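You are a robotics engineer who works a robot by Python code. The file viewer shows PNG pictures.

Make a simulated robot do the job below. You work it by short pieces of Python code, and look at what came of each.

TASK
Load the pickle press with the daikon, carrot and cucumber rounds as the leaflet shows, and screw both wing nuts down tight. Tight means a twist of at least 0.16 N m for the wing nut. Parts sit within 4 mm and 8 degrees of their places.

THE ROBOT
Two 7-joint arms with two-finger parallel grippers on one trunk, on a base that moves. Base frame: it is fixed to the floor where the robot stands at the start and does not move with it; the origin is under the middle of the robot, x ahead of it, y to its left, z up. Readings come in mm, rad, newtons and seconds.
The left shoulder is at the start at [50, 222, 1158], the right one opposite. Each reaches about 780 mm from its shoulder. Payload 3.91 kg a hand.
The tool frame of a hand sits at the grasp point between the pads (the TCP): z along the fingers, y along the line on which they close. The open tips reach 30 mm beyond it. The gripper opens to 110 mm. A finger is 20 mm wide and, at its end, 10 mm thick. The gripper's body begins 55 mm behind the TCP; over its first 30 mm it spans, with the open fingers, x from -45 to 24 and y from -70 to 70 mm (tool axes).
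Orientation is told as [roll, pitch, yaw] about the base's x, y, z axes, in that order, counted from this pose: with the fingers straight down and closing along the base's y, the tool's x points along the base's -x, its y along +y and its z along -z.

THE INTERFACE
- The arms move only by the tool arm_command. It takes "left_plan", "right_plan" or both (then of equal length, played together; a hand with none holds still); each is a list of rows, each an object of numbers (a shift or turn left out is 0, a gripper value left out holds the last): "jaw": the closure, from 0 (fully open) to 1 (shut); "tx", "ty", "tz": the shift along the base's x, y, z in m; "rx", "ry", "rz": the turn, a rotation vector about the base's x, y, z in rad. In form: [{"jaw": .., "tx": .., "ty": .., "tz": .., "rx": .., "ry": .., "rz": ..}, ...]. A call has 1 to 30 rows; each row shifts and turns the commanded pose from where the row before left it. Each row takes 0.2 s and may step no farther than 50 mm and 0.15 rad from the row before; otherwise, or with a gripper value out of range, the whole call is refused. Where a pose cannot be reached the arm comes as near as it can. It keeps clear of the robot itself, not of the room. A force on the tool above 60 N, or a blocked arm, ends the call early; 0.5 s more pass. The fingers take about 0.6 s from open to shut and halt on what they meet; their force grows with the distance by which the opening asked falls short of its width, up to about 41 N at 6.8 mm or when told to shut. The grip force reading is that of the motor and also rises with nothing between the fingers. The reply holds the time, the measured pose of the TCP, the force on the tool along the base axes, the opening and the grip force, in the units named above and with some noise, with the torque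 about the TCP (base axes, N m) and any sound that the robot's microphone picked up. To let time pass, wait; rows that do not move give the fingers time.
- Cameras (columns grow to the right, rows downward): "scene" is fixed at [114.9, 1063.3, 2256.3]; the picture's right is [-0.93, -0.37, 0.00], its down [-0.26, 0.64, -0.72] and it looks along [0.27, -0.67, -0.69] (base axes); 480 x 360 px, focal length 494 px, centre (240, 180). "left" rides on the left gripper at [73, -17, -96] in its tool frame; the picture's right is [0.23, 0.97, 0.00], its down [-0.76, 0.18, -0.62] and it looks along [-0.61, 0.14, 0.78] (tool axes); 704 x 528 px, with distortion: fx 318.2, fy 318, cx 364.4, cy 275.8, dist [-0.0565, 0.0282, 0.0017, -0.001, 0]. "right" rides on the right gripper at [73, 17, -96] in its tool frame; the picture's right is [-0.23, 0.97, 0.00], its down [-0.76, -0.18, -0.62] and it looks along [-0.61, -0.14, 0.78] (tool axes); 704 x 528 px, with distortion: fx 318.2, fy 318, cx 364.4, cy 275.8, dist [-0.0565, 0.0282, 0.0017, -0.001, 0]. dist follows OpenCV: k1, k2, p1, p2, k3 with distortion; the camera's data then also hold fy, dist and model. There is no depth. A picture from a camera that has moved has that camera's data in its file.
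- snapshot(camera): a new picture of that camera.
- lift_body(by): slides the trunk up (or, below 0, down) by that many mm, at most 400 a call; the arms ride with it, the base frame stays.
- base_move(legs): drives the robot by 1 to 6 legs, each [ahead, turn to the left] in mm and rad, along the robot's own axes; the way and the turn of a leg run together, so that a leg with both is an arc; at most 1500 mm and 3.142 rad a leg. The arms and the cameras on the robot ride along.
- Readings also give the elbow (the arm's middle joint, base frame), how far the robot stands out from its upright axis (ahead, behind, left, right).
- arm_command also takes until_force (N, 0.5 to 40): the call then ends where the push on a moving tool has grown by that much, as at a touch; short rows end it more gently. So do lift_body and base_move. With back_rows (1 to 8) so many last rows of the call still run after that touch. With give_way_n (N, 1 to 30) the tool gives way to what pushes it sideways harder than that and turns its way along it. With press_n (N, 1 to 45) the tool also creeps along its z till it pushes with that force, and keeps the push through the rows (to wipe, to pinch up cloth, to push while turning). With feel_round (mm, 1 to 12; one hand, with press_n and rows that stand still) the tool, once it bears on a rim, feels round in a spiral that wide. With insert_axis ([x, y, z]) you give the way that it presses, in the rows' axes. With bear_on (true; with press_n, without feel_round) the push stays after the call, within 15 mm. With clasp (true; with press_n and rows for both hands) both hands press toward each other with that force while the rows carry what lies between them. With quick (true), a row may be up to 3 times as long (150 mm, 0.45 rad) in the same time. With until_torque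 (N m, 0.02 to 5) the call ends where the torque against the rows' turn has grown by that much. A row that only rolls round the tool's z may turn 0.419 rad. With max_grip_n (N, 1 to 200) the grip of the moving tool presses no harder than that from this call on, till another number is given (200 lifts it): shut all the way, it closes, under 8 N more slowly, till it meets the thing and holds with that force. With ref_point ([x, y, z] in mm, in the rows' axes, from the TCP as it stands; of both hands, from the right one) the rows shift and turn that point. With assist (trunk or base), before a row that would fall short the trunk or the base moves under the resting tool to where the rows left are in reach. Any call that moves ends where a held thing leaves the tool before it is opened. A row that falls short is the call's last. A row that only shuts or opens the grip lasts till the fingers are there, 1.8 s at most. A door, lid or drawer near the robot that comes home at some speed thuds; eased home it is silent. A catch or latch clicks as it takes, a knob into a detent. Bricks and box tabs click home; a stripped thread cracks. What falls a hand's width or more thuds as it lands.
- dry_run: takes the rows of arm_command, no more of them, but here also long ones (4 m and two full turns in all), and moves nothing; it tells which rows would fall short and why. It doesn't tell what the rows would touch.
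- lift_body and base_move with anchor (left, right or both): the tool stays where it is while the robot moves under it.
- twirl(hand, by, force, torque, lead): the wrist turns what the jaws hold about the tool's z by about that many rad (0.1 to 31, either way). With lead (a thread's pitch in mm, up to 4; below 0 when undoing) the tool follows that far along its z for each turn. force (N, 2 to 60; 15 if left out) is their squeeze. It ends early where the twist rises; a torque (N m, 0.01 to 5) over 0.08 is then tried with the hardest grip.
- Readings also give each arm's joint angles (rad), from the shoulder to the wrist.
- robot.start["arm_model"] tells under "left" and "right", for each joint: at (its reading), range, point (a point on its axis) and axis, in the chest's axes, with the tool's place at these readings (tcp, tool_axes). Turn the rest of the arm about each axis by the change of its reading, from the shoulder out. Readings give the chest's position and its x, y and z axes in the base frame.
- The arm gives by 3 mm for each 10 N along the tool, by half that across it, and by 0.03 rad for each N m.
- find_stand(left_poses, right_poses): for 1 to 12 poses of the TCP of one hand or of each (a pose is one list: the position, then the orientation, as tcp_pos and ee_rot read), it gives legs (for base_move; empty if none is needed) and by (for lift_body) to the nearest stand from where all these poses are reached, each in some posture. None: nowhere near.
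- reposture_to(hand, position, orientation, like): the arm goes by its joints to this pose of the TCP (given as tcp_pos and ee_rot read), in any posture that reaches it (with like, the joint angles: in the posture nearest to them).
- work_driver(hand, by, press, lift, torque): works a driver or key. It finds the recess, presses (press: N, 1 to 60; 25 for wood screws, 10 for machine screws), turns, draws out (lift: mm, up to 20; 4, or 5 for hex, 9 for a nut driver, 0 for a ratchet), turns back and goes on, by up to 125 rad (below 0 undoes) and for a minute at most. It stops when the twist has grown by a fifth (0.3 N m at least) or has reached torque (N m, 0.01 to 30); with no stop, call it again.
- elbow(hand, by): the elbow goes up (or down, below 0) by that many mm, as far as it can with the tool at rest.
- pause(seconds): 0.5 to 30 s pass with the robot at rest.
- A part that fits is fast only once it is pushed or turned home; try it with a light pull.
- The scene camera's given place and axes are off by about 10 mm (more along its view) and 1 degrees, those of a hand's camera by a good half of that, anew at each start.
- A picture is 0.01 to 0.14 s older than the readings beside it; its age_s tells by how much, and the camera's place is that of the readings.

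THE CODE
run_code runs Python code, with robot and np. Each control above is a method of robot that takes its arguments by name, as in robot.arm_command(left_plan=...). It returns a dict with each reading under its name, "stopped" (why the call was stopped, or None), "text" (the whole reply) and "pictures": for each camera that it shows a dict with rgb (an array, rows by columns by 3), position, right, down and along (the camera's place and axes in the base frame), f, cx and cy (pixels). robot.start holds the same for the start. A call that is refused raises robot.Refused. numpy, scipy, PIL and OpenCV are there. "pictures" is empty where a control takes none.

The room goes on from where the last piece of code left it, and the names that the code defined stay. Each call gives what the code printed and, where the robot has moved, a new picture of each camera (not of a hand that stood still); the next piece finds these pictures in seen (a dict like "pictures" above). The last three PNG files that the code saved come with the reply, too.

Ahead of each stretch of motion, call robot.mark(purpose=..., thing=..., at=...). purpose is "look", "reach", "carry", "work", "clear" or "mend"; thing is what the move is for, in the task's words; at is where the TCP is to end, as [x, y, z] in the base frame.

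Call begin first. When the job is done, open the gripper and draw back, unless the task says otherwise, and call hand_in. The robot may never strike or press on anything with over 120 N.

Request:
begin()

```text
The code runs in /workdir/runs/start0.
time_s: 0.0
left_tcp_pos: [352.2, 397.1, 1000.8]
left_ee_rot: [0.0, -0.001, 0.0]
left_force: [-0.1, -0.9, -0.2]
left_ft_torque: [0.03, 0.01, 0.0]
left_grip_width: 110.0
left_finger_force: 0.0
left_joint angles: [1.295, 1.492, -1.169, 1.998, -1.538, 1.695, -2.639]
left_elbow: [90.7, 515.0, 1153.4]
right_tcp_pos: [295.1, -173.1, 1223.1]
right_ee_rot: [0.0, 0.001, 0.001]
right_force: [0.4, 0.7, 0.0]
right_ft_torque: [-0.03, -0.03, -0.02]
right_grip_width: 110.0
right_finger_force: 0.1
right_joint angles: [2.115, 0.798, -1.255, 1.976, -0.88, 2.011, -1.738]
right_elbow: [235.0, -424.0, 1278.2]
trunk travel left (down, up): [-400.0, 82.0]
robot x, y, heading: [0.9, 2.2, -0.001]
stands out: [398.0, 293.0, 579.0, 488.0]
chest position: [-1.0, -0.1, 1158.7]
chest axes: [[1.0, 0.0, 0.0], [0.0, 1.0, 0.0], [0.0, 0.0, 1.0]]
at 0 s; pictures: scene, right, left
```

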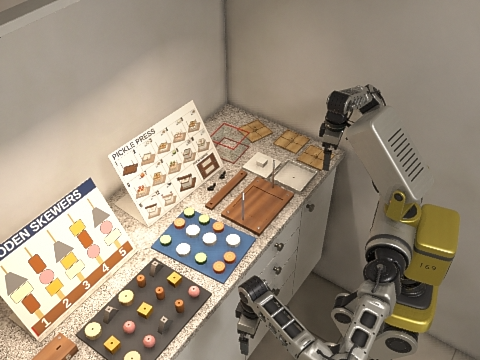

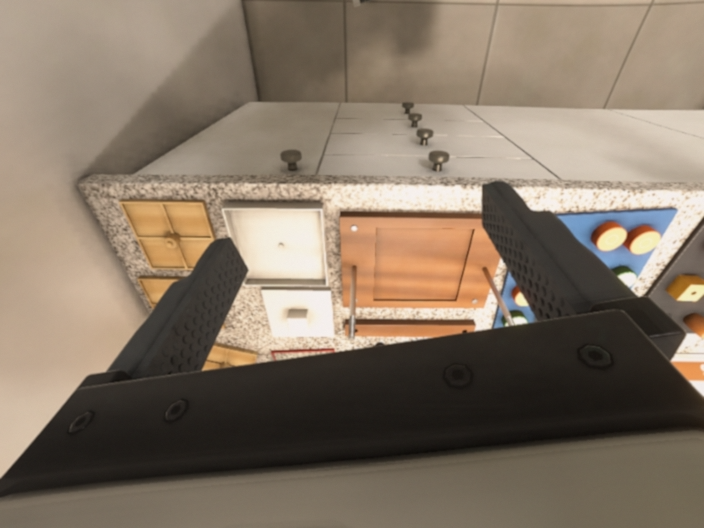

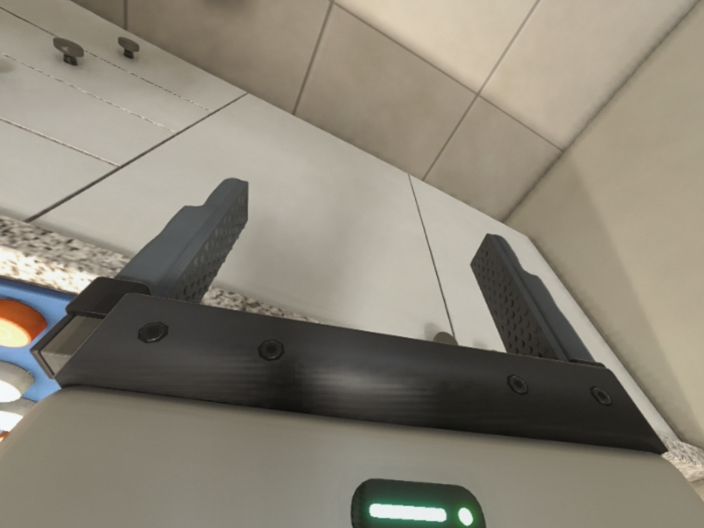

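```python
from PIL import Image
import cv2, json
print(robot.start.keys())
P=robot.start['pictures']
for k,v in P.items():
    print(k,{a:(b if a!='rgb' else b.shape) for a,b in v.items()})
print(json.dumps(robot.start['arm_model'],default=str)[:3000])
im=Image.fromarray(P['scene']['rgb'])
im.crop((95,85,345,300)).resize((1500,1290),Image.LANCZOS).save('s1.png')
im.crop((100,90,230,230)).resize((1300,1400),Image.BICUBIC).save('s2.png')
```

```text
dict_keys(['stopped', 'text', 'time_s', 'left_tcp_pos', 'left_ee_rot', 'left_force', 'left_ft_torque', 'left_grip_width', 'left_finger_force', 'left_joint angles', 'left_elbow', 'right_tcp_pos', 'right_ee_rot', 'right_force', 'right_ft_torque', 'right_grip_width', 'right_finger_force', 'right_joint angles', 'right_elbow', 'trunk travel left (down, up)', 'robot x, y, heading', 'stands out', 'chest position', 'chest axes', 'pictures', 'arm_model'])
scene {'position': array([ 114.9, 1063.3, 2256.3]), 'right': array([-0.9276, -0.3736,  0.    ]), 'down': array([-0.2577,  0.6399, -0.724 ]), 'along': array([ 0.2705, -0.6716, -0.6898]), 'f': 494.5, 'cx': 240.0, 'cy': 180.0, 'age_s': 0.11, 'rgb': (360, 480, 3)}
right {'position': array([ 221.7, -156.6, 1317.5]), 'right': array([0.227 , 0.9739, 0.0019]), 'down': array([ 0.7611, -0.1786,  0.6235]), 'along': array([ 0.6076, -0.1401, -0.7818]), 'f': 318.2, 'cx': 364.4, 'cy': 275.8, 'fy': 318.0, 'dist': array([-0.0565,  0.0282,  0.0017, -0.001 ,  0.    ]), 'model': 'radial', 'age_s': 0.028, 'rgb': (528, 704, 3)}
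left {'position': array([ 280.6,  380.1, 1096.9]), 'right': array([-2.270e-01,  9.739e-01,  6.000e-04]), 'down': array([0.7617, 0.1772, 0.6232]), 'along': array([ 0.6069,  0.1418, -0.7821]), 'f': 318.2, 'cx': 364.4, 'cy': 275.8, 'fy': 318.0, 'dist': array([-0.0565,  0.0282,  0.0017, -0.001 ,  0.    ]), 'model': 'radial', 'age_s': 0.047, 'rgb': (528, 704, 3)}
{"left": {"at": [1.29486, 1.49208, -1.16902, 1.9977, -1.53781, 1.69471, -2.63824], "range": [[-1.15192, 2.96706], [-0.40143, 2.56563], [-2.56563, 2.56563], [0.03491, 2.51327], [-2.86234, 2.86234], [-2.00713, 2.00713], [-3.00197, 3.00197]], "point": [[50.0, 157.8, 0.0], [50.0, 222.2, 0.0], [56.7, 311.2, -1.9], [92.3, 517.5, -3.8], [182.0, 490.9, 8.2], [352.2, 397.2, 32.4], [352.2, 397.2, -22.6]], "axis": [[0.0, -1.0, 0.0], [0.2724, 0.0, 0.9622], [-0.0756, -0.9969, 0.0214], [0.1243, -0.0307, -0.9918], [-0.8693, 0.4786, -0.1237], [0.4823, 0.876, 0.0], [-0.0002, 0.0001, 1.0]], "slides": [false, false, false, false, false, false, false], "tcp": [352.2, 397.2, -157.6], "tool_axes": [[-1.0, -0.0002, -0.0002], [-0.0002, 1.0, -0.0001], [0.0002, -0.0001, -1.0]]}, "right": {"at": [2.11604, 0.79779, -1.25472, 1.97554, -0.88052, 2.00992, -1.73922], "range": [[-1.15192, 2.96706], [-0.40143, 2.56563], [-2.56563, 2.56563], [0.03491, 2.51327], [-2.86234, 2.86234], [-2.00713, 2.00713], [-3.00197, 3.00197]], "point": [[50.0, -157.8, 0.0], [50.0, -222.2, 0.0], [103.3, -286.1, 32.3], [236.1, -422.0, 120.1], [264.3, -347.7, 170.9], [294.0, -173.0, 254.4], [294.0, -173.0, 199.4]], "axis": [[0.0, -1.0, 0.0], [0.5186, 0.0, -0.855], [0.5971, -0.7158, 0.3621], [-0.6831, -0.2171, 0.6973], [0.1514, 0.892, 0.426], [-0.9859, 0.1675, -0.0005], [0.0006, 0.0008, -1.0]], "slides": [false, false, false, false, false, false, false], "tcp": [294.1, -172.9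, 64.4], "tool_axes": [[-1.0, 0.0, -0.0006], [0.0, 1.0, 0.0008], [0.0006, 0.0008, -1.0]]}}
at 0 s; pictures: s1.png, s2.png
```

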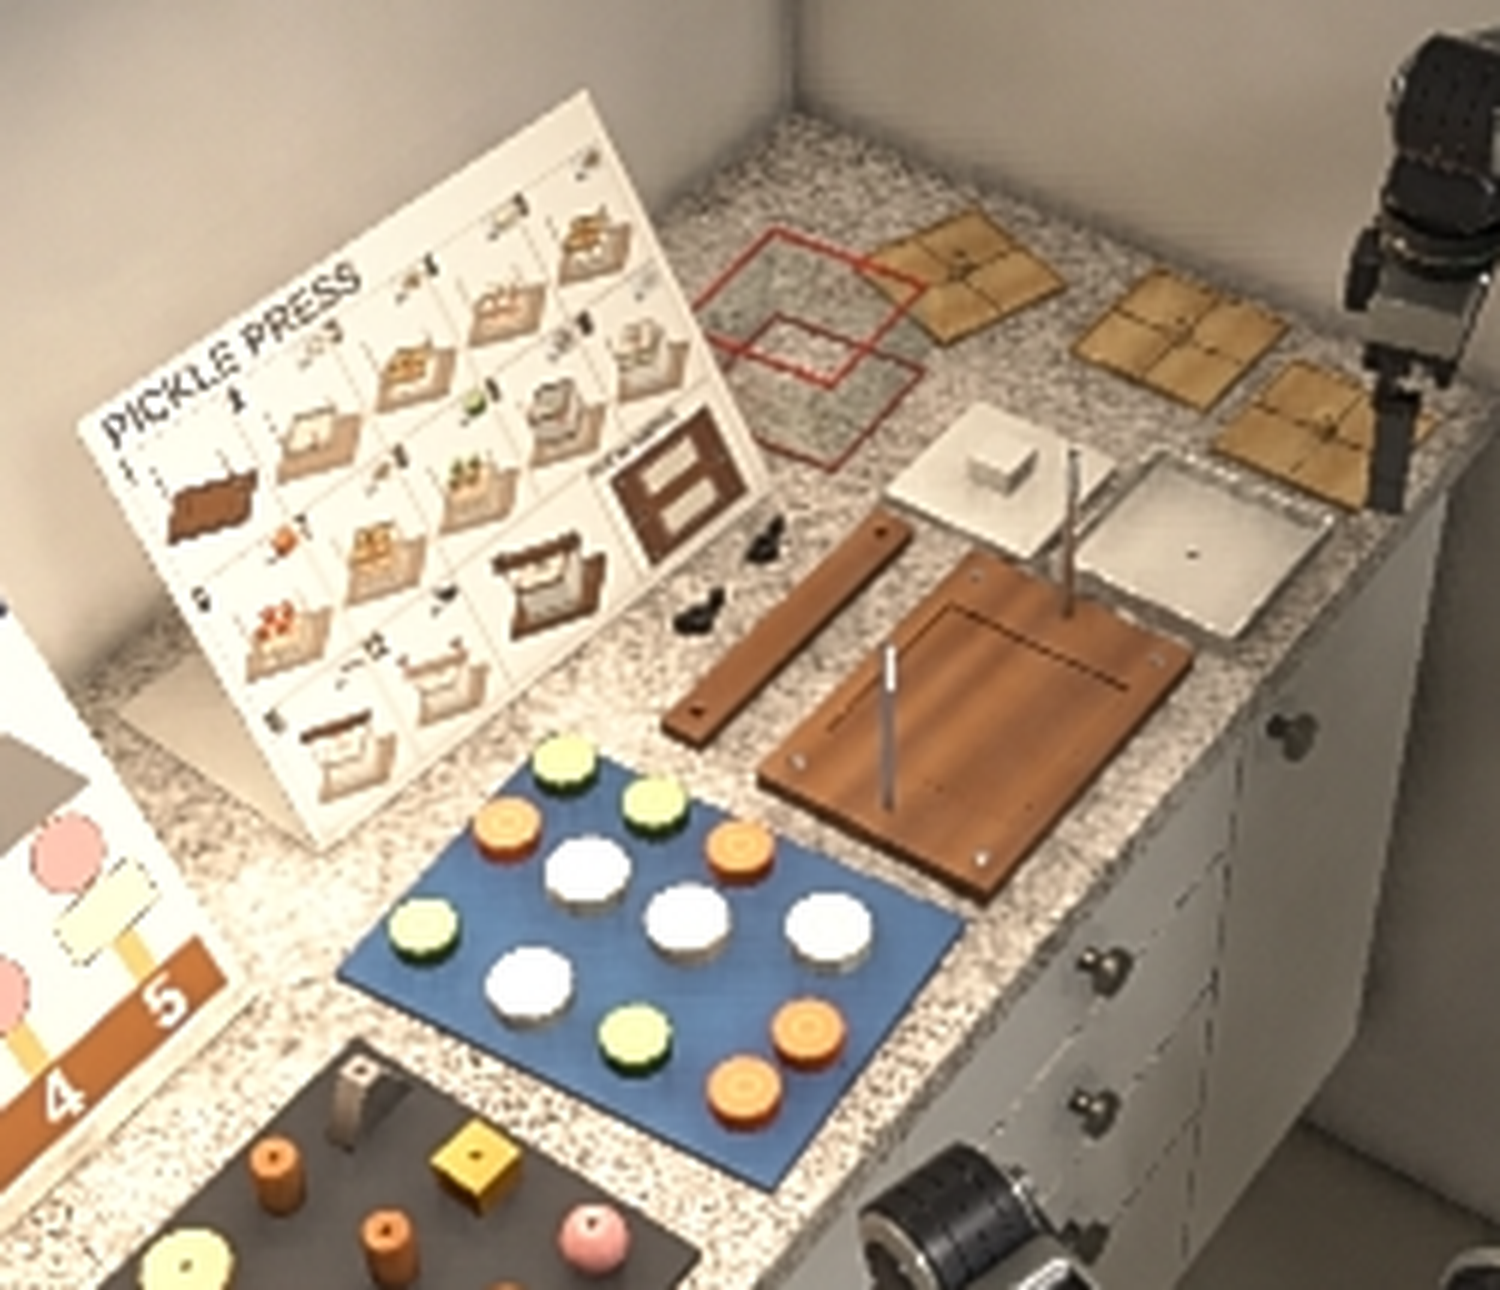

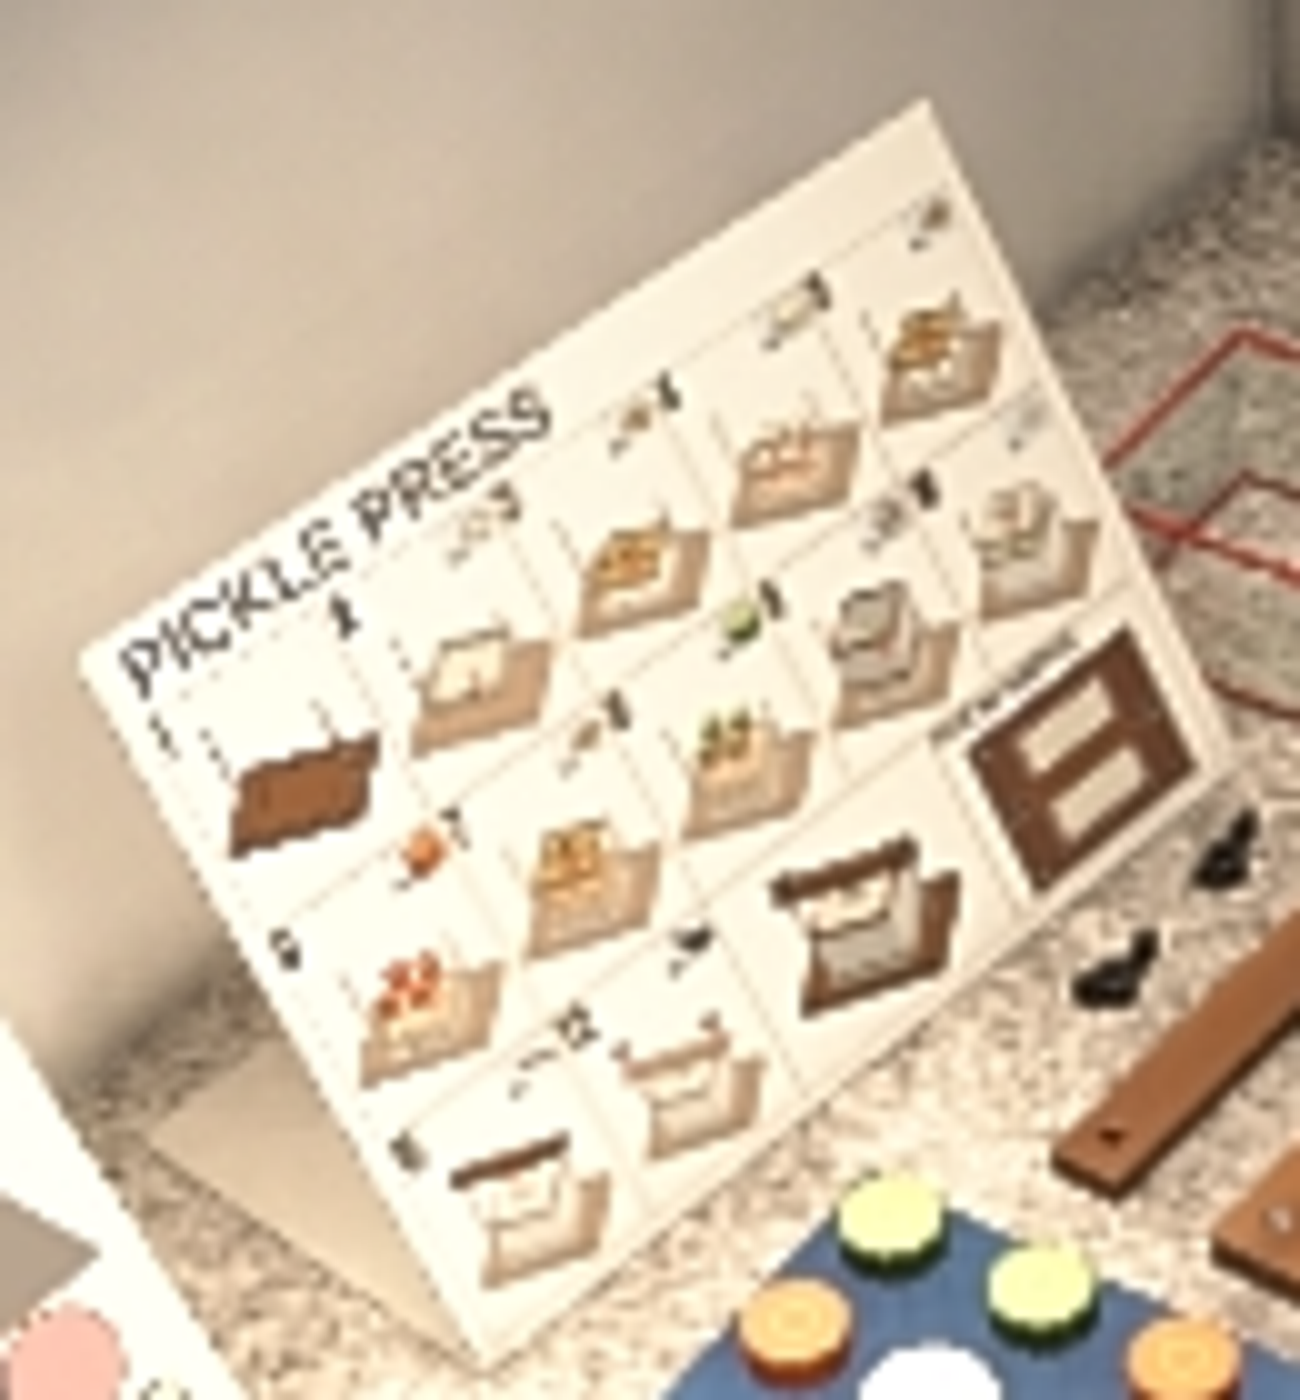

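```python
from scipy.spatial.transform import Rotation as Rot
def ray(p,u,v):
    if 'dist' in p:
        K=np.array([[p['f'],0,p['cx']],[0,p['fy'],p['cy']],[0,0,1]])
        x,y=cv2.undistortPoints(np.array([[[u,v]]],float),K,np.array(p['dist']))[0,0]
    else:
        x,y=(u-p['cx'])/p['f'],(v-p['cy'])/p['f']
    d=np.array(p['along'])+x*np.array(p['right'])+y*np.array(p['down'])
    return np.array(p['position'],float),d/np.linalg.norm(d)
def onz(p,u,v,z):
    o,d=ray(p,u,v); return o+d*(z-o[2])/d[2]
def proj(p,X):
    X=np.atleast_2d(np.array(X,float))-np.array(p['position'])
    c=np.stack([X@np.array(p['right']),X@np.array(p['down']),X@np.array(p['along'])],1)
    x=c[:,0]/c[:,2];y=c[:,1]/c[:,2]
    if 'dist' in p:
        k1,k2,p1,p2,k3=p['dist'];r2=x*x+y*y;q=1+k1*r2+k2*r2*r2+k3*r2**3
        x,y=x*q+2*p1*x*y+p2*(r2+2*x*x),y*q+p1*(r2+2*y*y)+2*p2*x*y
        return np.stack([p['f']*x+p['cx'],p['fy']*y+p['cy']],1)
    return np.stack([p['f']*x+p['cx'],p['f']*y+p['cy']],1)
def tri(obs):
    A=np.zeros((3,3));b=np.zeros(3);R=[]
    for p,u,v in obs:
        o,d=ray(p,u,v);M=np.eye(3)-np.outer(d,d);A+=M;b+=M@o;R.append((M,o))
    X=np.linalg.solve(A,b)
    return X,[round(float(np.linalg.norm(M@(X-o))),1) for M,o in R]
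def crop(p,box,s,name,grid=0):
    img=p['rgb'] if isinstance(p,dict) else p
    im=Image.fromarray(np.clip(img,0,255).astype(np.uint8)).crop(box); im=im.resize((int(im.width*s),int(im.height*s)),Image.BICUBIC)
    a=np.array(im)
    if grid:
        for u in range((box[0]//grid+1)*grid,box[2],grid):
            x=int((u-box[0]+.5)*s); cv2.line(a,(x,0),(x,10),(255,0,255),1); cv2.putText(a,str(u),(x-12,22),0,0.4,(255,0,255),1)
        for v in range((box[1]//grid+1)*grid,box[3],grid):
            y=int((v-box[1]+.5)*s); cv2.line(a,(0,y),(10,y),(255,0,255),1); cv2.putText(a,str(v),(12,y+4),0,0.4,(255,0,255),1)
    Image.fromarray(a).save(name)
def snap(cam,n=1):
    ps=[robot.snapshot(camera=cam)['pictures'][cam] for i in range(n)]
    p=dict(ps[0]); p['rgb']=np.mean([q['rgb'].astype(float) for q in ps],0).round().astype(np.uint8)
    for k in ['position','right','down','along']: p[k]=np.mean([q[k] for q in ps],0)
    return p
S0=snap('scene',6); R0=snap('right',4)
crop(S0,(190,95,345,250),9,'a.png',10)
crop(R0,(100,170,520,380),3.6,'b.png',20)
```

```text
at 0 s; pictures: a.png, b.png
```

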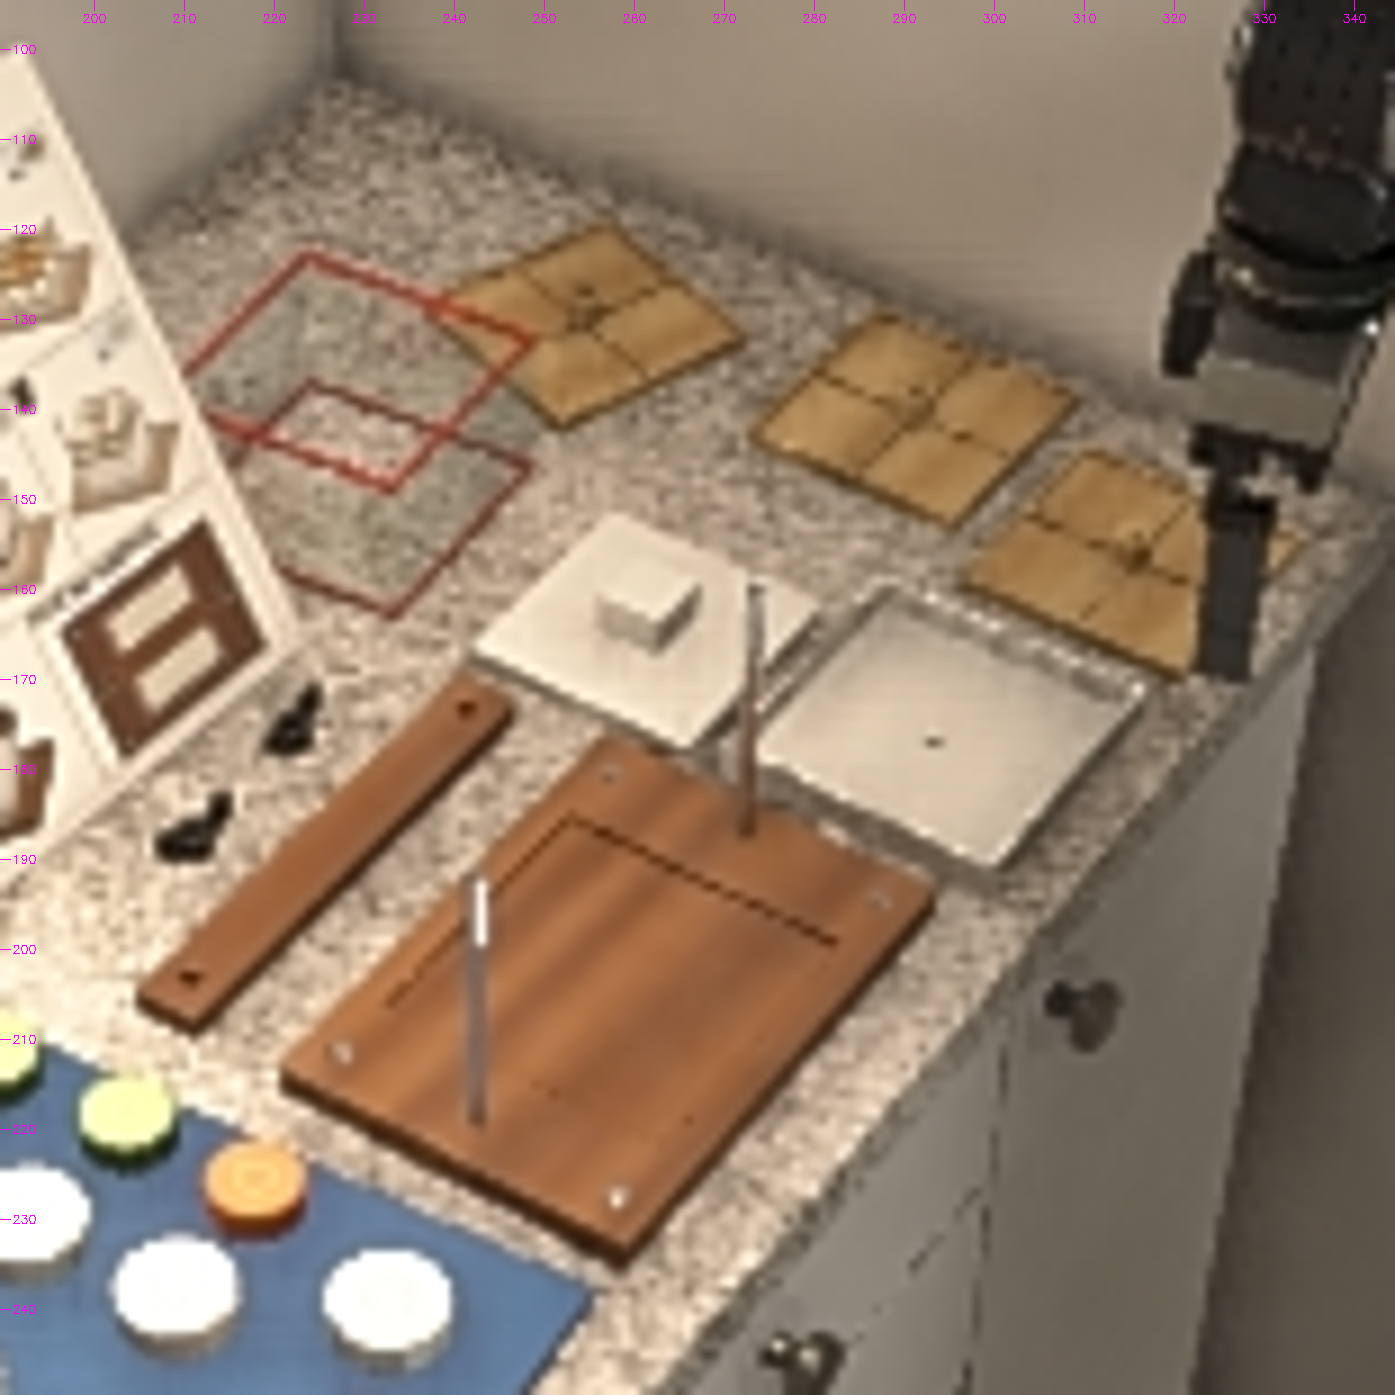

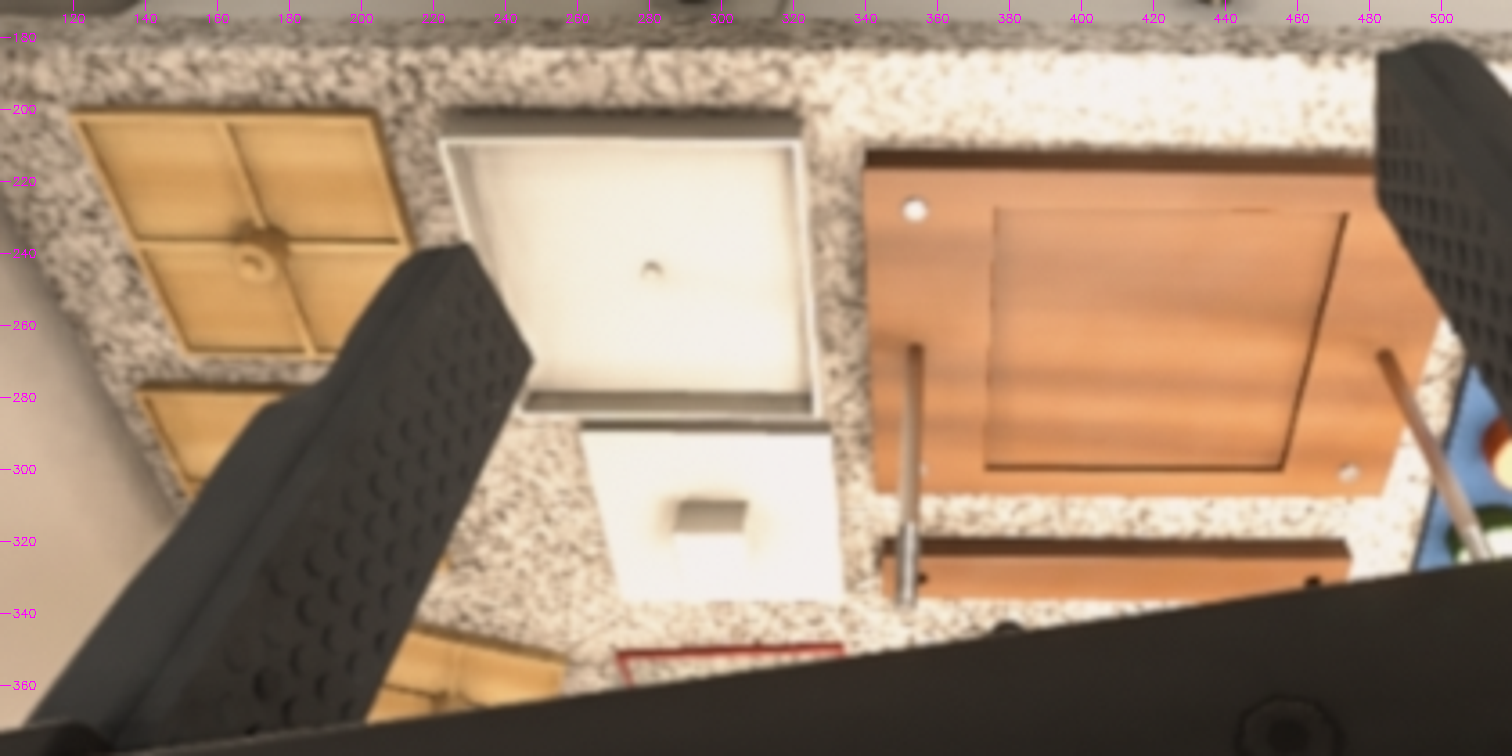

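```python
pts={'screw near-right':((287.2,194.3),(353.6,228)),'screw far-left':((227.5,211.5),(474.2,301)),'rodR base':((272.5,187.3),(353.6,266)),
'rodR top':((273.5,159.8),(351.5,337)),'rodL base':((242.5,219.5),(484,267.5)),'tray c':((293.3,176.9),(280.5,244.3)),'bar L hole':((210.5,203),(464.3,331.3)),'bar R hole':((241.2,173.2),(355.5,330.3)),
'mat corner':((296,158.6),(192,268)),'base corner':((293.3,194.3),(339.8,216.3))}
for k,(a,b) in pts.items():
    X,e=tri([(S0,*a),(R0,*b)]);print(k,X.round(1),e)
crop(S0,(90,90,260,290),7,'a.png',10)
```

```text
screw near-right [ 439.3 -222.3  928.2] [1.8, 1.8]
screw far-left [616.6 -58.4 929.2] [1.3, 1.3]
rodR base [ 504.3 -239.   926.6] [1.2, 1.2]
rodR top [ 507.5 -239.2 1065.3] [1.4, 1.4]
rodL base [550.5 -42.4 928.1] [0.0, 0.0]
tray c [ 451.4 -341.3  910. ] [1.9, 1.9]
bar L hole [692.9 -76.7 926.6] [1.3, 1.3]
bar R hole [ 647.6 -271.7  924.4] [0.3, 0.3]
mat corner [ 506.4 -569.3  815.6] [7.6, 7.6]
base corner [ 419.7 -237.1  922.2] [1.3, 1.3]
at 0 s; pictures: a.png
```

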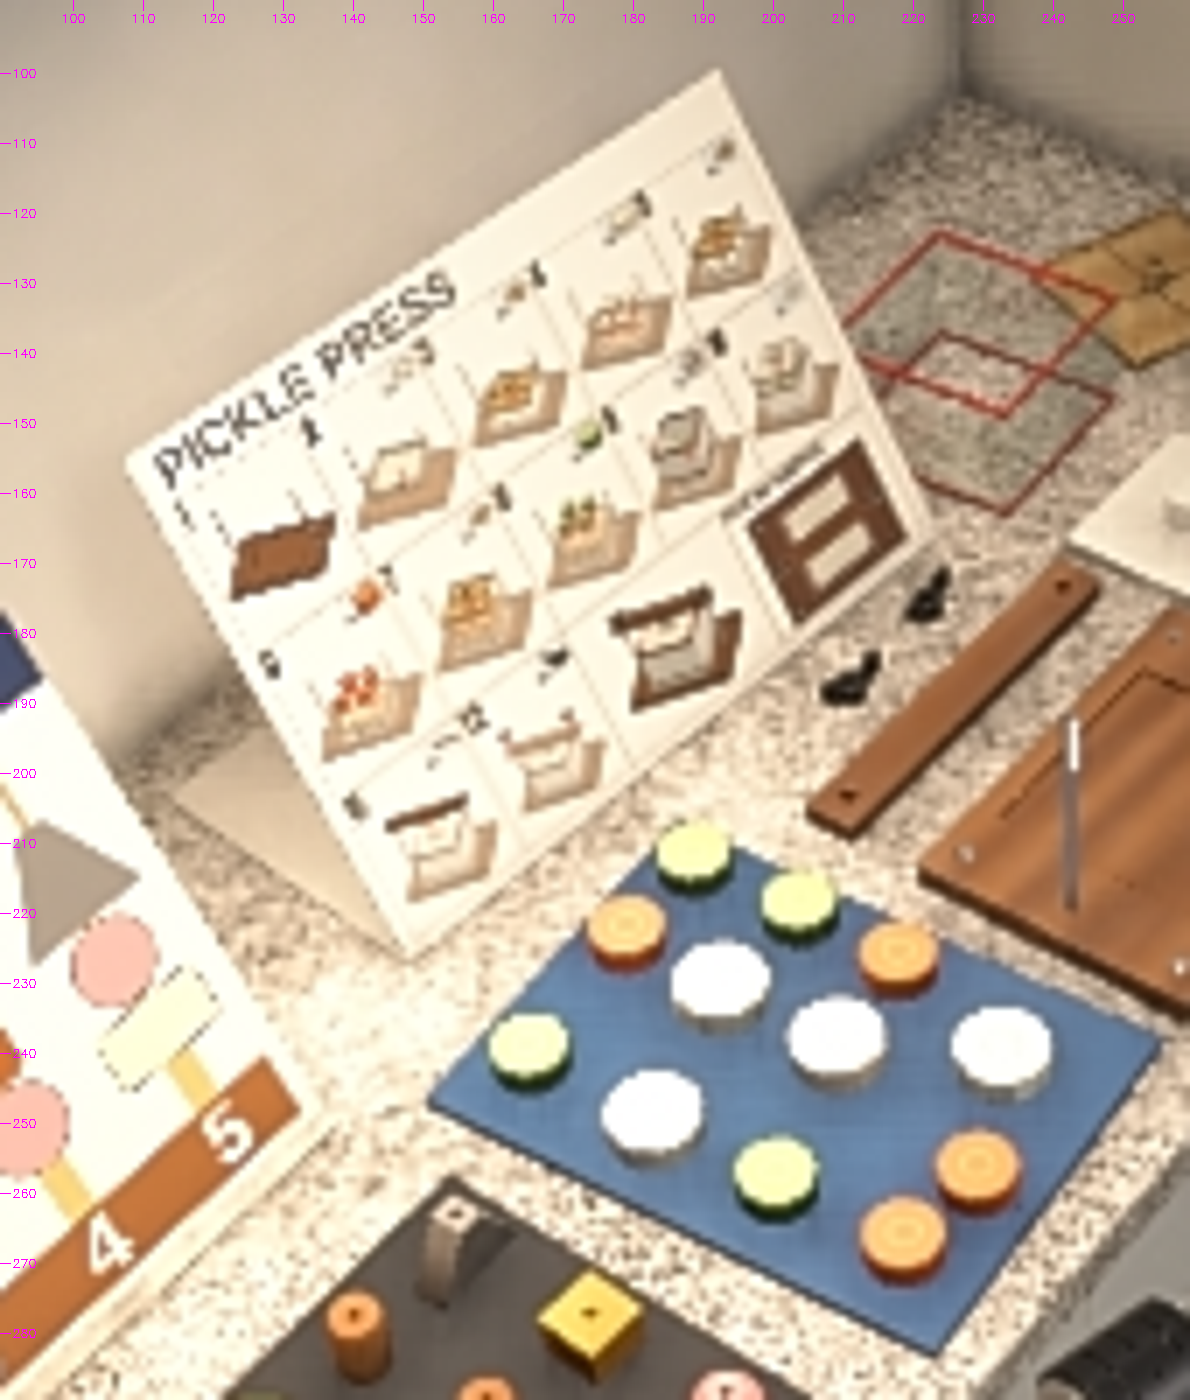

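```python
def ortho(p,z,x0,x1,y0,y1,s,name=None,grid=50):
    # rows: x from x1 down to x0 ; cols: y from y1 to y0
    xs=np.arange(x1,x0,-1/s); ys=np.arange(y1,y0,-1/s)
    XX,YY=np.meshgrid(xs,ys,indexing='ij')
    uv=proj(p,np.stack([XX.ravel(),YY.ravel(),np.full(XX.size,z)],1)).reshape(*XX.shape,2).astype(np.float32)
    a=cv2.remap(p['rgb'],uv[...,0],uv[...,1],cv2.INTER_CUBIC)
    if name:
        b=a.copy()
        if grid:
            for x in np.arange(np.ceil(x0/grid)*grid,x1,grid):
                r=int(round((x1-x)*s)); cv2.putText(b,str(int(x)),(2,r-2),0,0.4,(255,0,255),1)
                for y in np.arange(np.ceil(y0/grid)*grid,y1,grid):
                    c=int(round((y1-y)*s)); cv2.drawMarker(b,(c,r),(255,0,255),cv2.MARKER_CROSS,7,1)
            for y in np.arange(np.ceil(y0/grid)*grid,y1,grid):
                c=int(round((y1-y)*s)); cv2.putText(b,str(int(y)),(c-12,12),0,0.4,(255,0,255),1)
        Image.fromarray(b).save(name)
    return a
ortho(S0,910,300,1050,-720,400,1.4,'a.png')
for u,v in [(147.7,226.3),(223,166),(112.5,203)]: print(onz(S0,u,v,910).round())
```

```text
[860. 100. 910.]
[ 738. -298.  910.]
[1041.   48.  910.]
at 0 s; pictures: a.png
```

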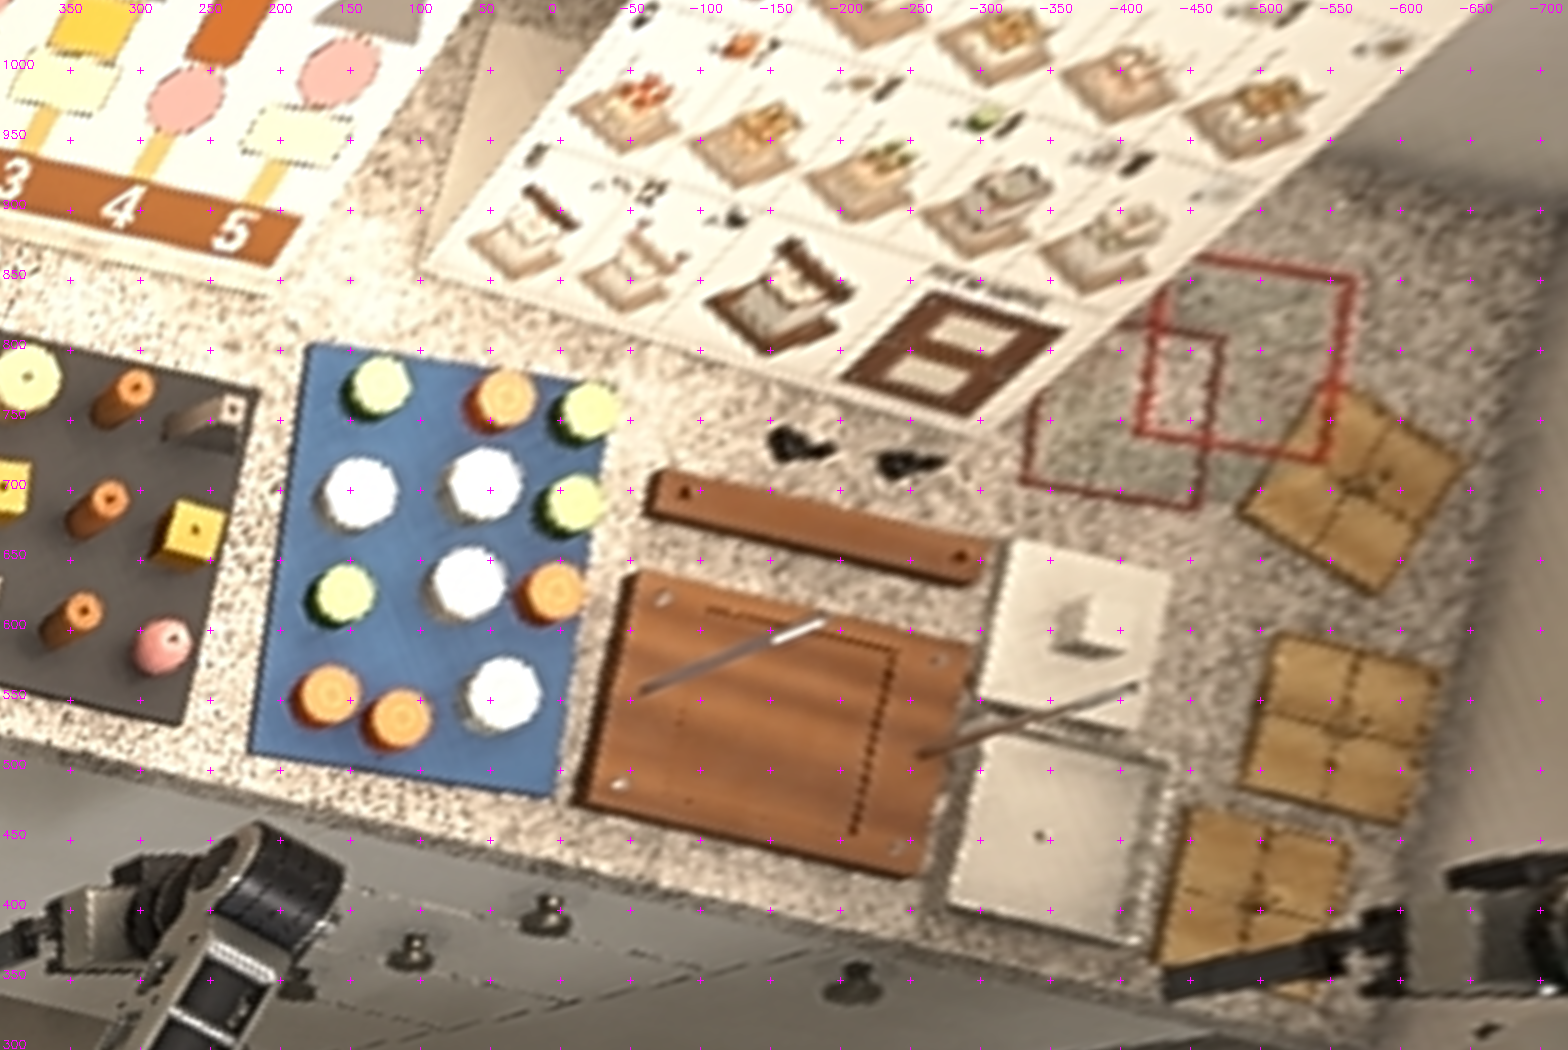

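```python
crop(S0,(230,150,480,360),5,'a.png',20)
th=np.radians(-13.2); EX=np.array([np.cos(th),np.sin(th),0]); EY=np.array([-np.sin(th),np.cos(th),0]); EZ=np.array([0,0,1.])
def toC(X): X=np.array(X,float); return np.array([X@EX,X@EY,X[2]])
def frC(c): return c[0]*EX+c[1]*EY+c[2]*EZ
for n,(u,v) in dict(corner=(227,102),w1=(290,126.5),w2=(343,149),edge1=(335,165),edge2=(266,250)).items(): print(n,toC(onz(S0,u,v,910)).round())
for n,(u,v) in dict(w0=(79,182),w1=(120,265),e=(500,182)).items(): print(n,toC(onz(R0,u,v,910)).round())
A=onz(S0,147.7,226.3,910);B=onz(S0,223,166,910)
for (u,v),Q in [((107,155.5),A),((192,99.5),B)]:
    o,d=ray(S0,u,v); n=(A-B)/np.linalg.norm(A-B); t=((Q-o)@n)/(d@n); X=o+t*d; print(X.round(),np.linalg.norm(X-Q))
r=robot.dry_run(right_plan=[dict(tx=0.15,ty=-0.17,tz=-0.25)]); print(r)
y=float(th)
print(robot.find_stand(right_poses=[[755,-400,1000,0,0,y],[700,-565,960,0,0,y],[410,-495,960,0,0,y],[527,-141,1100,0,0,y]],left_poses=[[775,135,950,0,0,y],[757,-12,950,0,0,y],[500,-165,1000,0,0,-0.9],[545,168,950,0,0,y]]))
```

```text
corner [1040. -496.  910.]
w1 [ 699. -505.  910.]
w2 [ 436. -500.  910.]
edge1 [ 417. -390.  910.]
edge2 [409. 140. 910.]
w0 [ 413. -486.  910.]
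w1 [ 553. -498.  910.]
e [415.  81. 910.]
[1006.   56. 1163.] 295.158381746188
[ 880. -342. 1170.] 298.9733733871245
{'stopped': None, 'text': 'every row is in reach', 'every row is in reach': '', 'pictures': {}}
{'stopped': None, 'text': 'legs: None\nby: None', 'legs': None, 'by': None, 'pictures': {}}
at 0 s; pictures: scene, a.png
```

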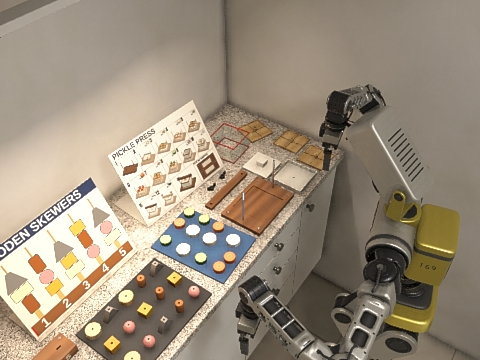

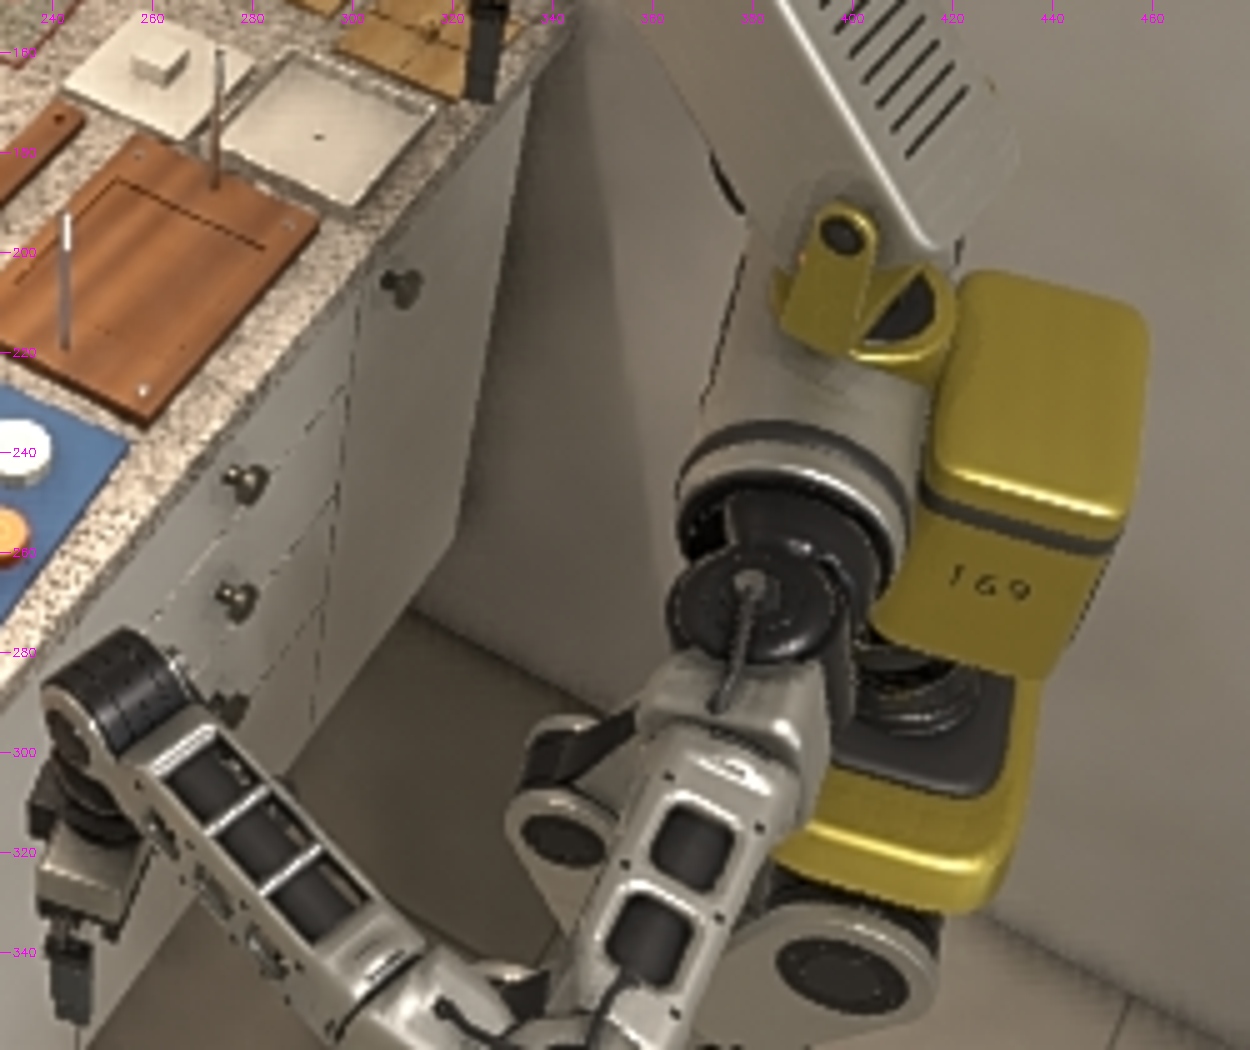

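```python
y=float(th)
for n,p in dict(sleeve=[755,-400,1000,0,0,y],mat3=[700,-565,960,0,0,y],mat3b=[700,-565,960,0,0,y-1.57],mat2=[530,-555,960,0,0,y],mat1=[410,-495,960,0,0,y],press=[527,-141,1100,0,0,y],press2=[527,-141,960,0,0,y],nut=[730,-160,950,0,0,y],bar=[670,-174,950,0,0,y+1.57]).items():
    print(n,robot.find_stand(right_poses=[p])['text'].replace('\n',' '))
for n,p in dict(a=[775,135,950,0,0,y],b=[757,-12,950,0,0,y],c=[500,-165,1000,0,0,-0.9]).items():
    print(n,robot.find_stand(left_poses=[p])['text'].replace('\n',' '))
for z in (0,100,200,400,600):
    print(z,[onz(S0,u,v,z).round().tolist() for u,v in [(331,313),(334,300),(330,345),(420,332),(435,290)]])
```

```text
sleeve legs: [[0.0, -1.107], [167.7, 0.0], [0.0, 2.154]] by: 0.0
mat3 legs: [[0.0, -1.107], [167.7, 0.0], [0.0, 1.63]] by: 0.0
mat3b legs: [[0.0, -1.107], [167.7, 0.0], [0.0, 1.63]] by: 0.0
mat2 legs: [[0.0, -1.107], [167.7, 0.0], [0.0, 1.107]] by: 0.0
mat1 legs: [] by: 0.0
press legs: [[75.0, 0.0]] by: 0.0
press2 legs: [[75.0, 0.0]] by: 0.0
nut legs: [[0.0, 0.785], [212.1, 0.0], [0.0, -0.262]] by: 0.0
bar legs: [[75.0, 0.0], [0.0, 0.524]] by: 0.0
a legs: [[0.0, 0.785], [212.1, 0.0], [0.0, -1.833]] by: 0.0
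b legs: [[75.0, 0.0], [0.0, -1.047]] by: 0.0
c legs: [[0.0, -1.107], [167.7, 0.0], [0.0, 1.107]] by: 0.0
0 [[193.0, -386.0, 0.0], [197.0, -468.0, 0.0], [153.0, -211.0, 0.0], [-247.0, -448.0, 0.0], [-290.0, -731.0, 0.0]]
100 [[189.0, -322.0, 100.0], [194.0, -400.0, 100.0], [151.0, -155.0, 100.0], [-231.0, -381.0, 100.0], [-272.0, -651.0, 100.0]]
200 [[186.0, -258.0, 200.0], [190.0, -332.0, 200.0], [150.0, -98.0, 200.0], [-215.0, -314.0, 200.0], [-254.0, -572.0, 200.0]]
400 [[179.0, -129.0, 400.0], [183.0, -196.0, 400.0], [146.0, 15.0, 400.0], [-183.0, -180.0, 400.0], [-218.0, -413.0, 400.0]]
600 [[172.0, -1.0, 600.0], [175.0, -61.0, 600.0], [143.0, 128.0, 600.0], [-151.0, -46.0, 600.0], [-182.0, -254.0, 600.0]]
at 0 s; pictures: scene
```

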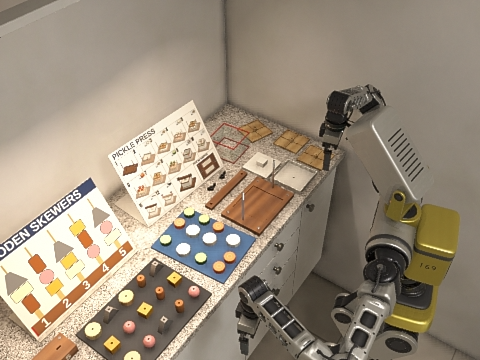

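```python
L0=snap('left',3)
for z in (0,200,500):
    print(z,'R top',[onz(R0,u,0,z).round().tolist() for u in (250,358,500,700)])
    print(z,'L top',[onz(L0,u,0,z).round().tolist() for u in (0,200,400)])
a=S0['rgb'].copy(); a=cv2.resize(a,None,fx=3,fy=3,interpolation=cv2.INTER_CUBIC)
for z,c in ((0,(255,0,0)),(250,(0,255,0))):
  for x in (0,100,200,300):
    for yy in (-300,-150,0,150,300):
        u,v=(proj(S0,[x,yy,z])[0]+.5)*3; cv2.circle(a,(int(u),int(v)),3,c,-1); cv2.putText(a,f'{x},{yy}',(int(u),int(v)),0,0.35,c,1)
Image.fromarray(a[600:,700:]).resize((1480,960)).save('a.png')
AM=robot.start['arm_model']
def fk(hand,q):
    m=AM[hand]; pts=[np.array(p,float) for p in m['point']]; ax=[np.array(p,float) for p in m['axis']]
    Rm=np.eye(3); t=np.zeros(3); P=[];Ax=[]
    for i in range(7):
        p=Rm@pts[i]+t; a=Rm@ax[i]; a=a/np.linalg.norm(a); P.append(p);Ax.append(a)
        Ri=Rot.from_rotvec(a*(q[i]-m['at'][i])).as_matrix()
        Rm=Ri@Rm; t=Ri@(t-p)+p
    return Rm@np.array(m['tcp'])+t, Rm@np.array(m['tool_axes']).T, np.array(P), np.array(Ax)
for h in ('left','right'):
    T,Rr,Pp,Ax=fk(h,AM[h]['at']); print(np.linalg.norm(np.diff(Pp,axis=0),axis=1))
    ds=[np.linalg.norm(fk(h,[0,0,0,e,0,0,0])[2][5]-fk(h,[0,0,0,e,0,0,0])[2][1]) for e in (0.035,0.3,0.5,0.8,1.2,2.0,2.5)]; print(np.round(ds))
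```

```text
0 R top [[66.0, -491.0, 0.0], [144.0, -156.0, 0.0], [246.0, 286.0, 0.0], [401.0, 891.0, 0.0]]
0 L top [[450.0, -550.0, 0.0], [317.0, -57.0, 0.0], [197.0, 459.0, 0.0]]
200 R top [[90.0, -440.0, 200.0], [156.0, -156.0, 200.0], [242.0, 219.0, 200.0], [374.0, 732.0, 200.0]]
200 L top [[419.0, -380.0, 200.0], [311.0, 22.0, 200.0], [212.0, 444.0, 200.0]]
500 R top [[125.0, -364.0, 500.0], [174.0, -156.0, 500.0], [237.0, 118.0, 500.0], [333.0, 494.0, 500.0]]
500 L top [[373.0, -126.0, 500.0], [301.0, 142.0, 500.0], [235.0, 423.0, 500.0]]
[ 64.4         89.2720561  209.35773212  94.32735552 195.78909571
  55.        ]
[586. 585. 577. 555. 506. 350. 223.]
[ 64.4         89.26023751 209.31672174  94.3205704  195.89392538
  55.        ]
[586. 585. 577. 555. 506. 350. 223.]
at 0 s; pictures: a.png
```

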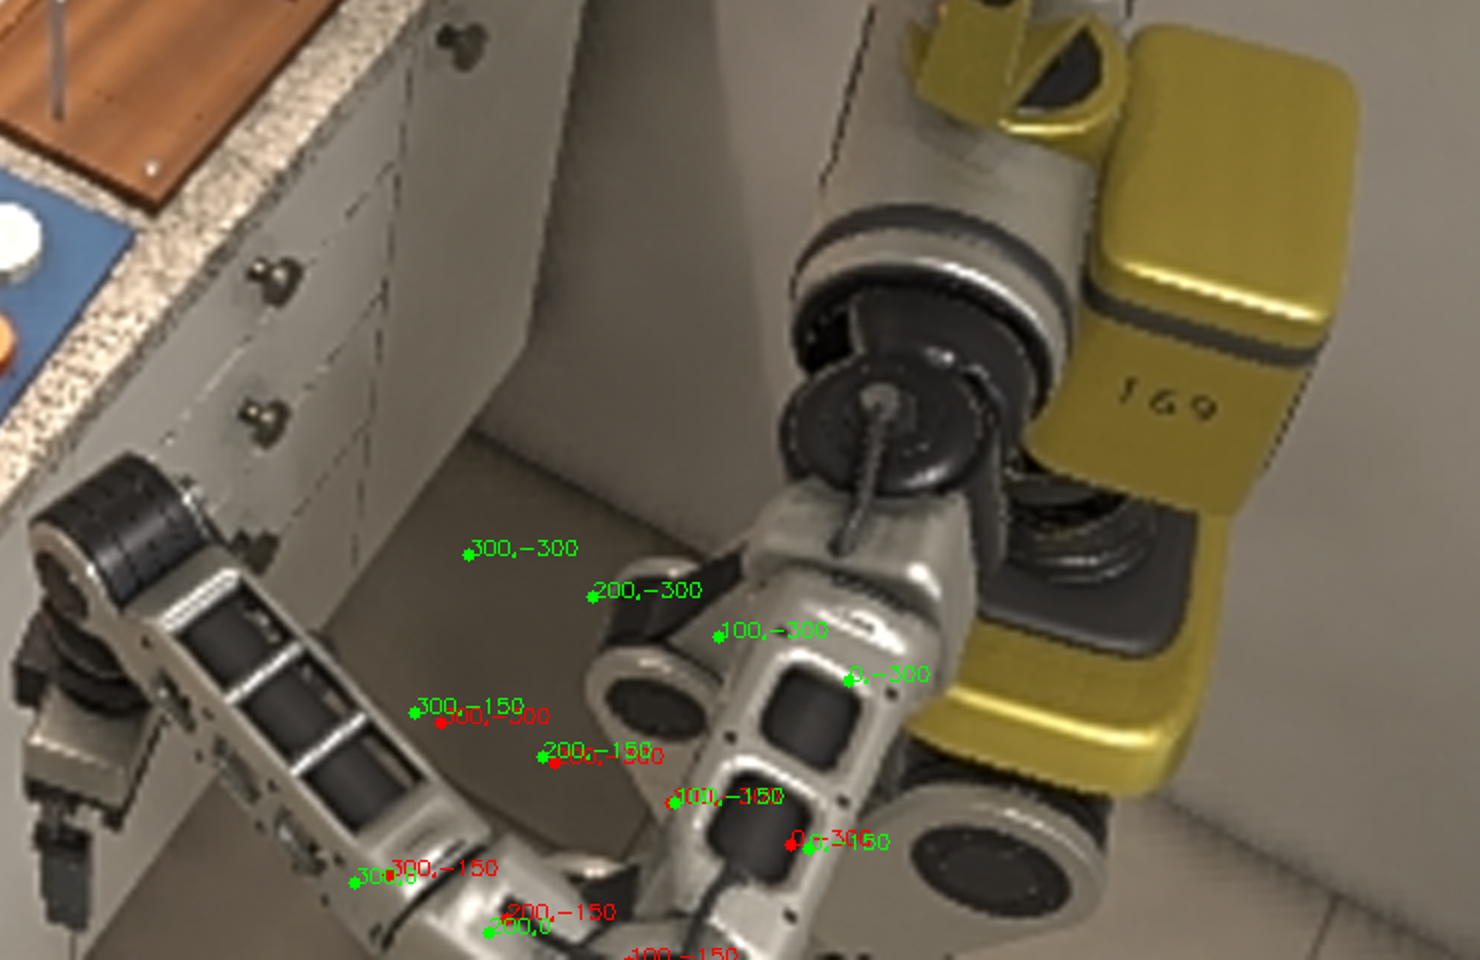

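```python
cur=np.array(robot.start['right_tcp_pos'])
for p in ([527,-141,960],[580,-222,960],[600,-222,960],[620,-222,960],[635,-222,960],[527,-141,1100]):
    d=(np.array(p)-cur)/1000
    print(p,robot.dry_run(right_plan=[dict(tx=d[0],ty=d[1],tz=d[2],rz=-0.23)])['text'])
for a,b in [((309.5,207),(291,157)),((278.5,246),(438.5,157)),((276.5,269.5),(424.5,133))]:
    X,e=tri([(S0,*a),(R0,*b)]);print(toC(X).round(),e)
crop(R0,(240,0,700,60),3,'a.png',20)
```

```text
[527, -141, 960] every row is in reach
[580, -222, 960] every row is in reach
[600, -222, 960] every row is in reach
[620, -222, 960] every row is in reach
[635, -222, 960] every row is in reach
[527, -141, 1100] every row is in reach
[ 423. -219.  802.] [4.6, 4.6]
[422.  20. 798.] [3.2, 3.2]
[422.  20. 651.] [3.4, 3.4]
at 0 s; pictures: scene, a.png
```

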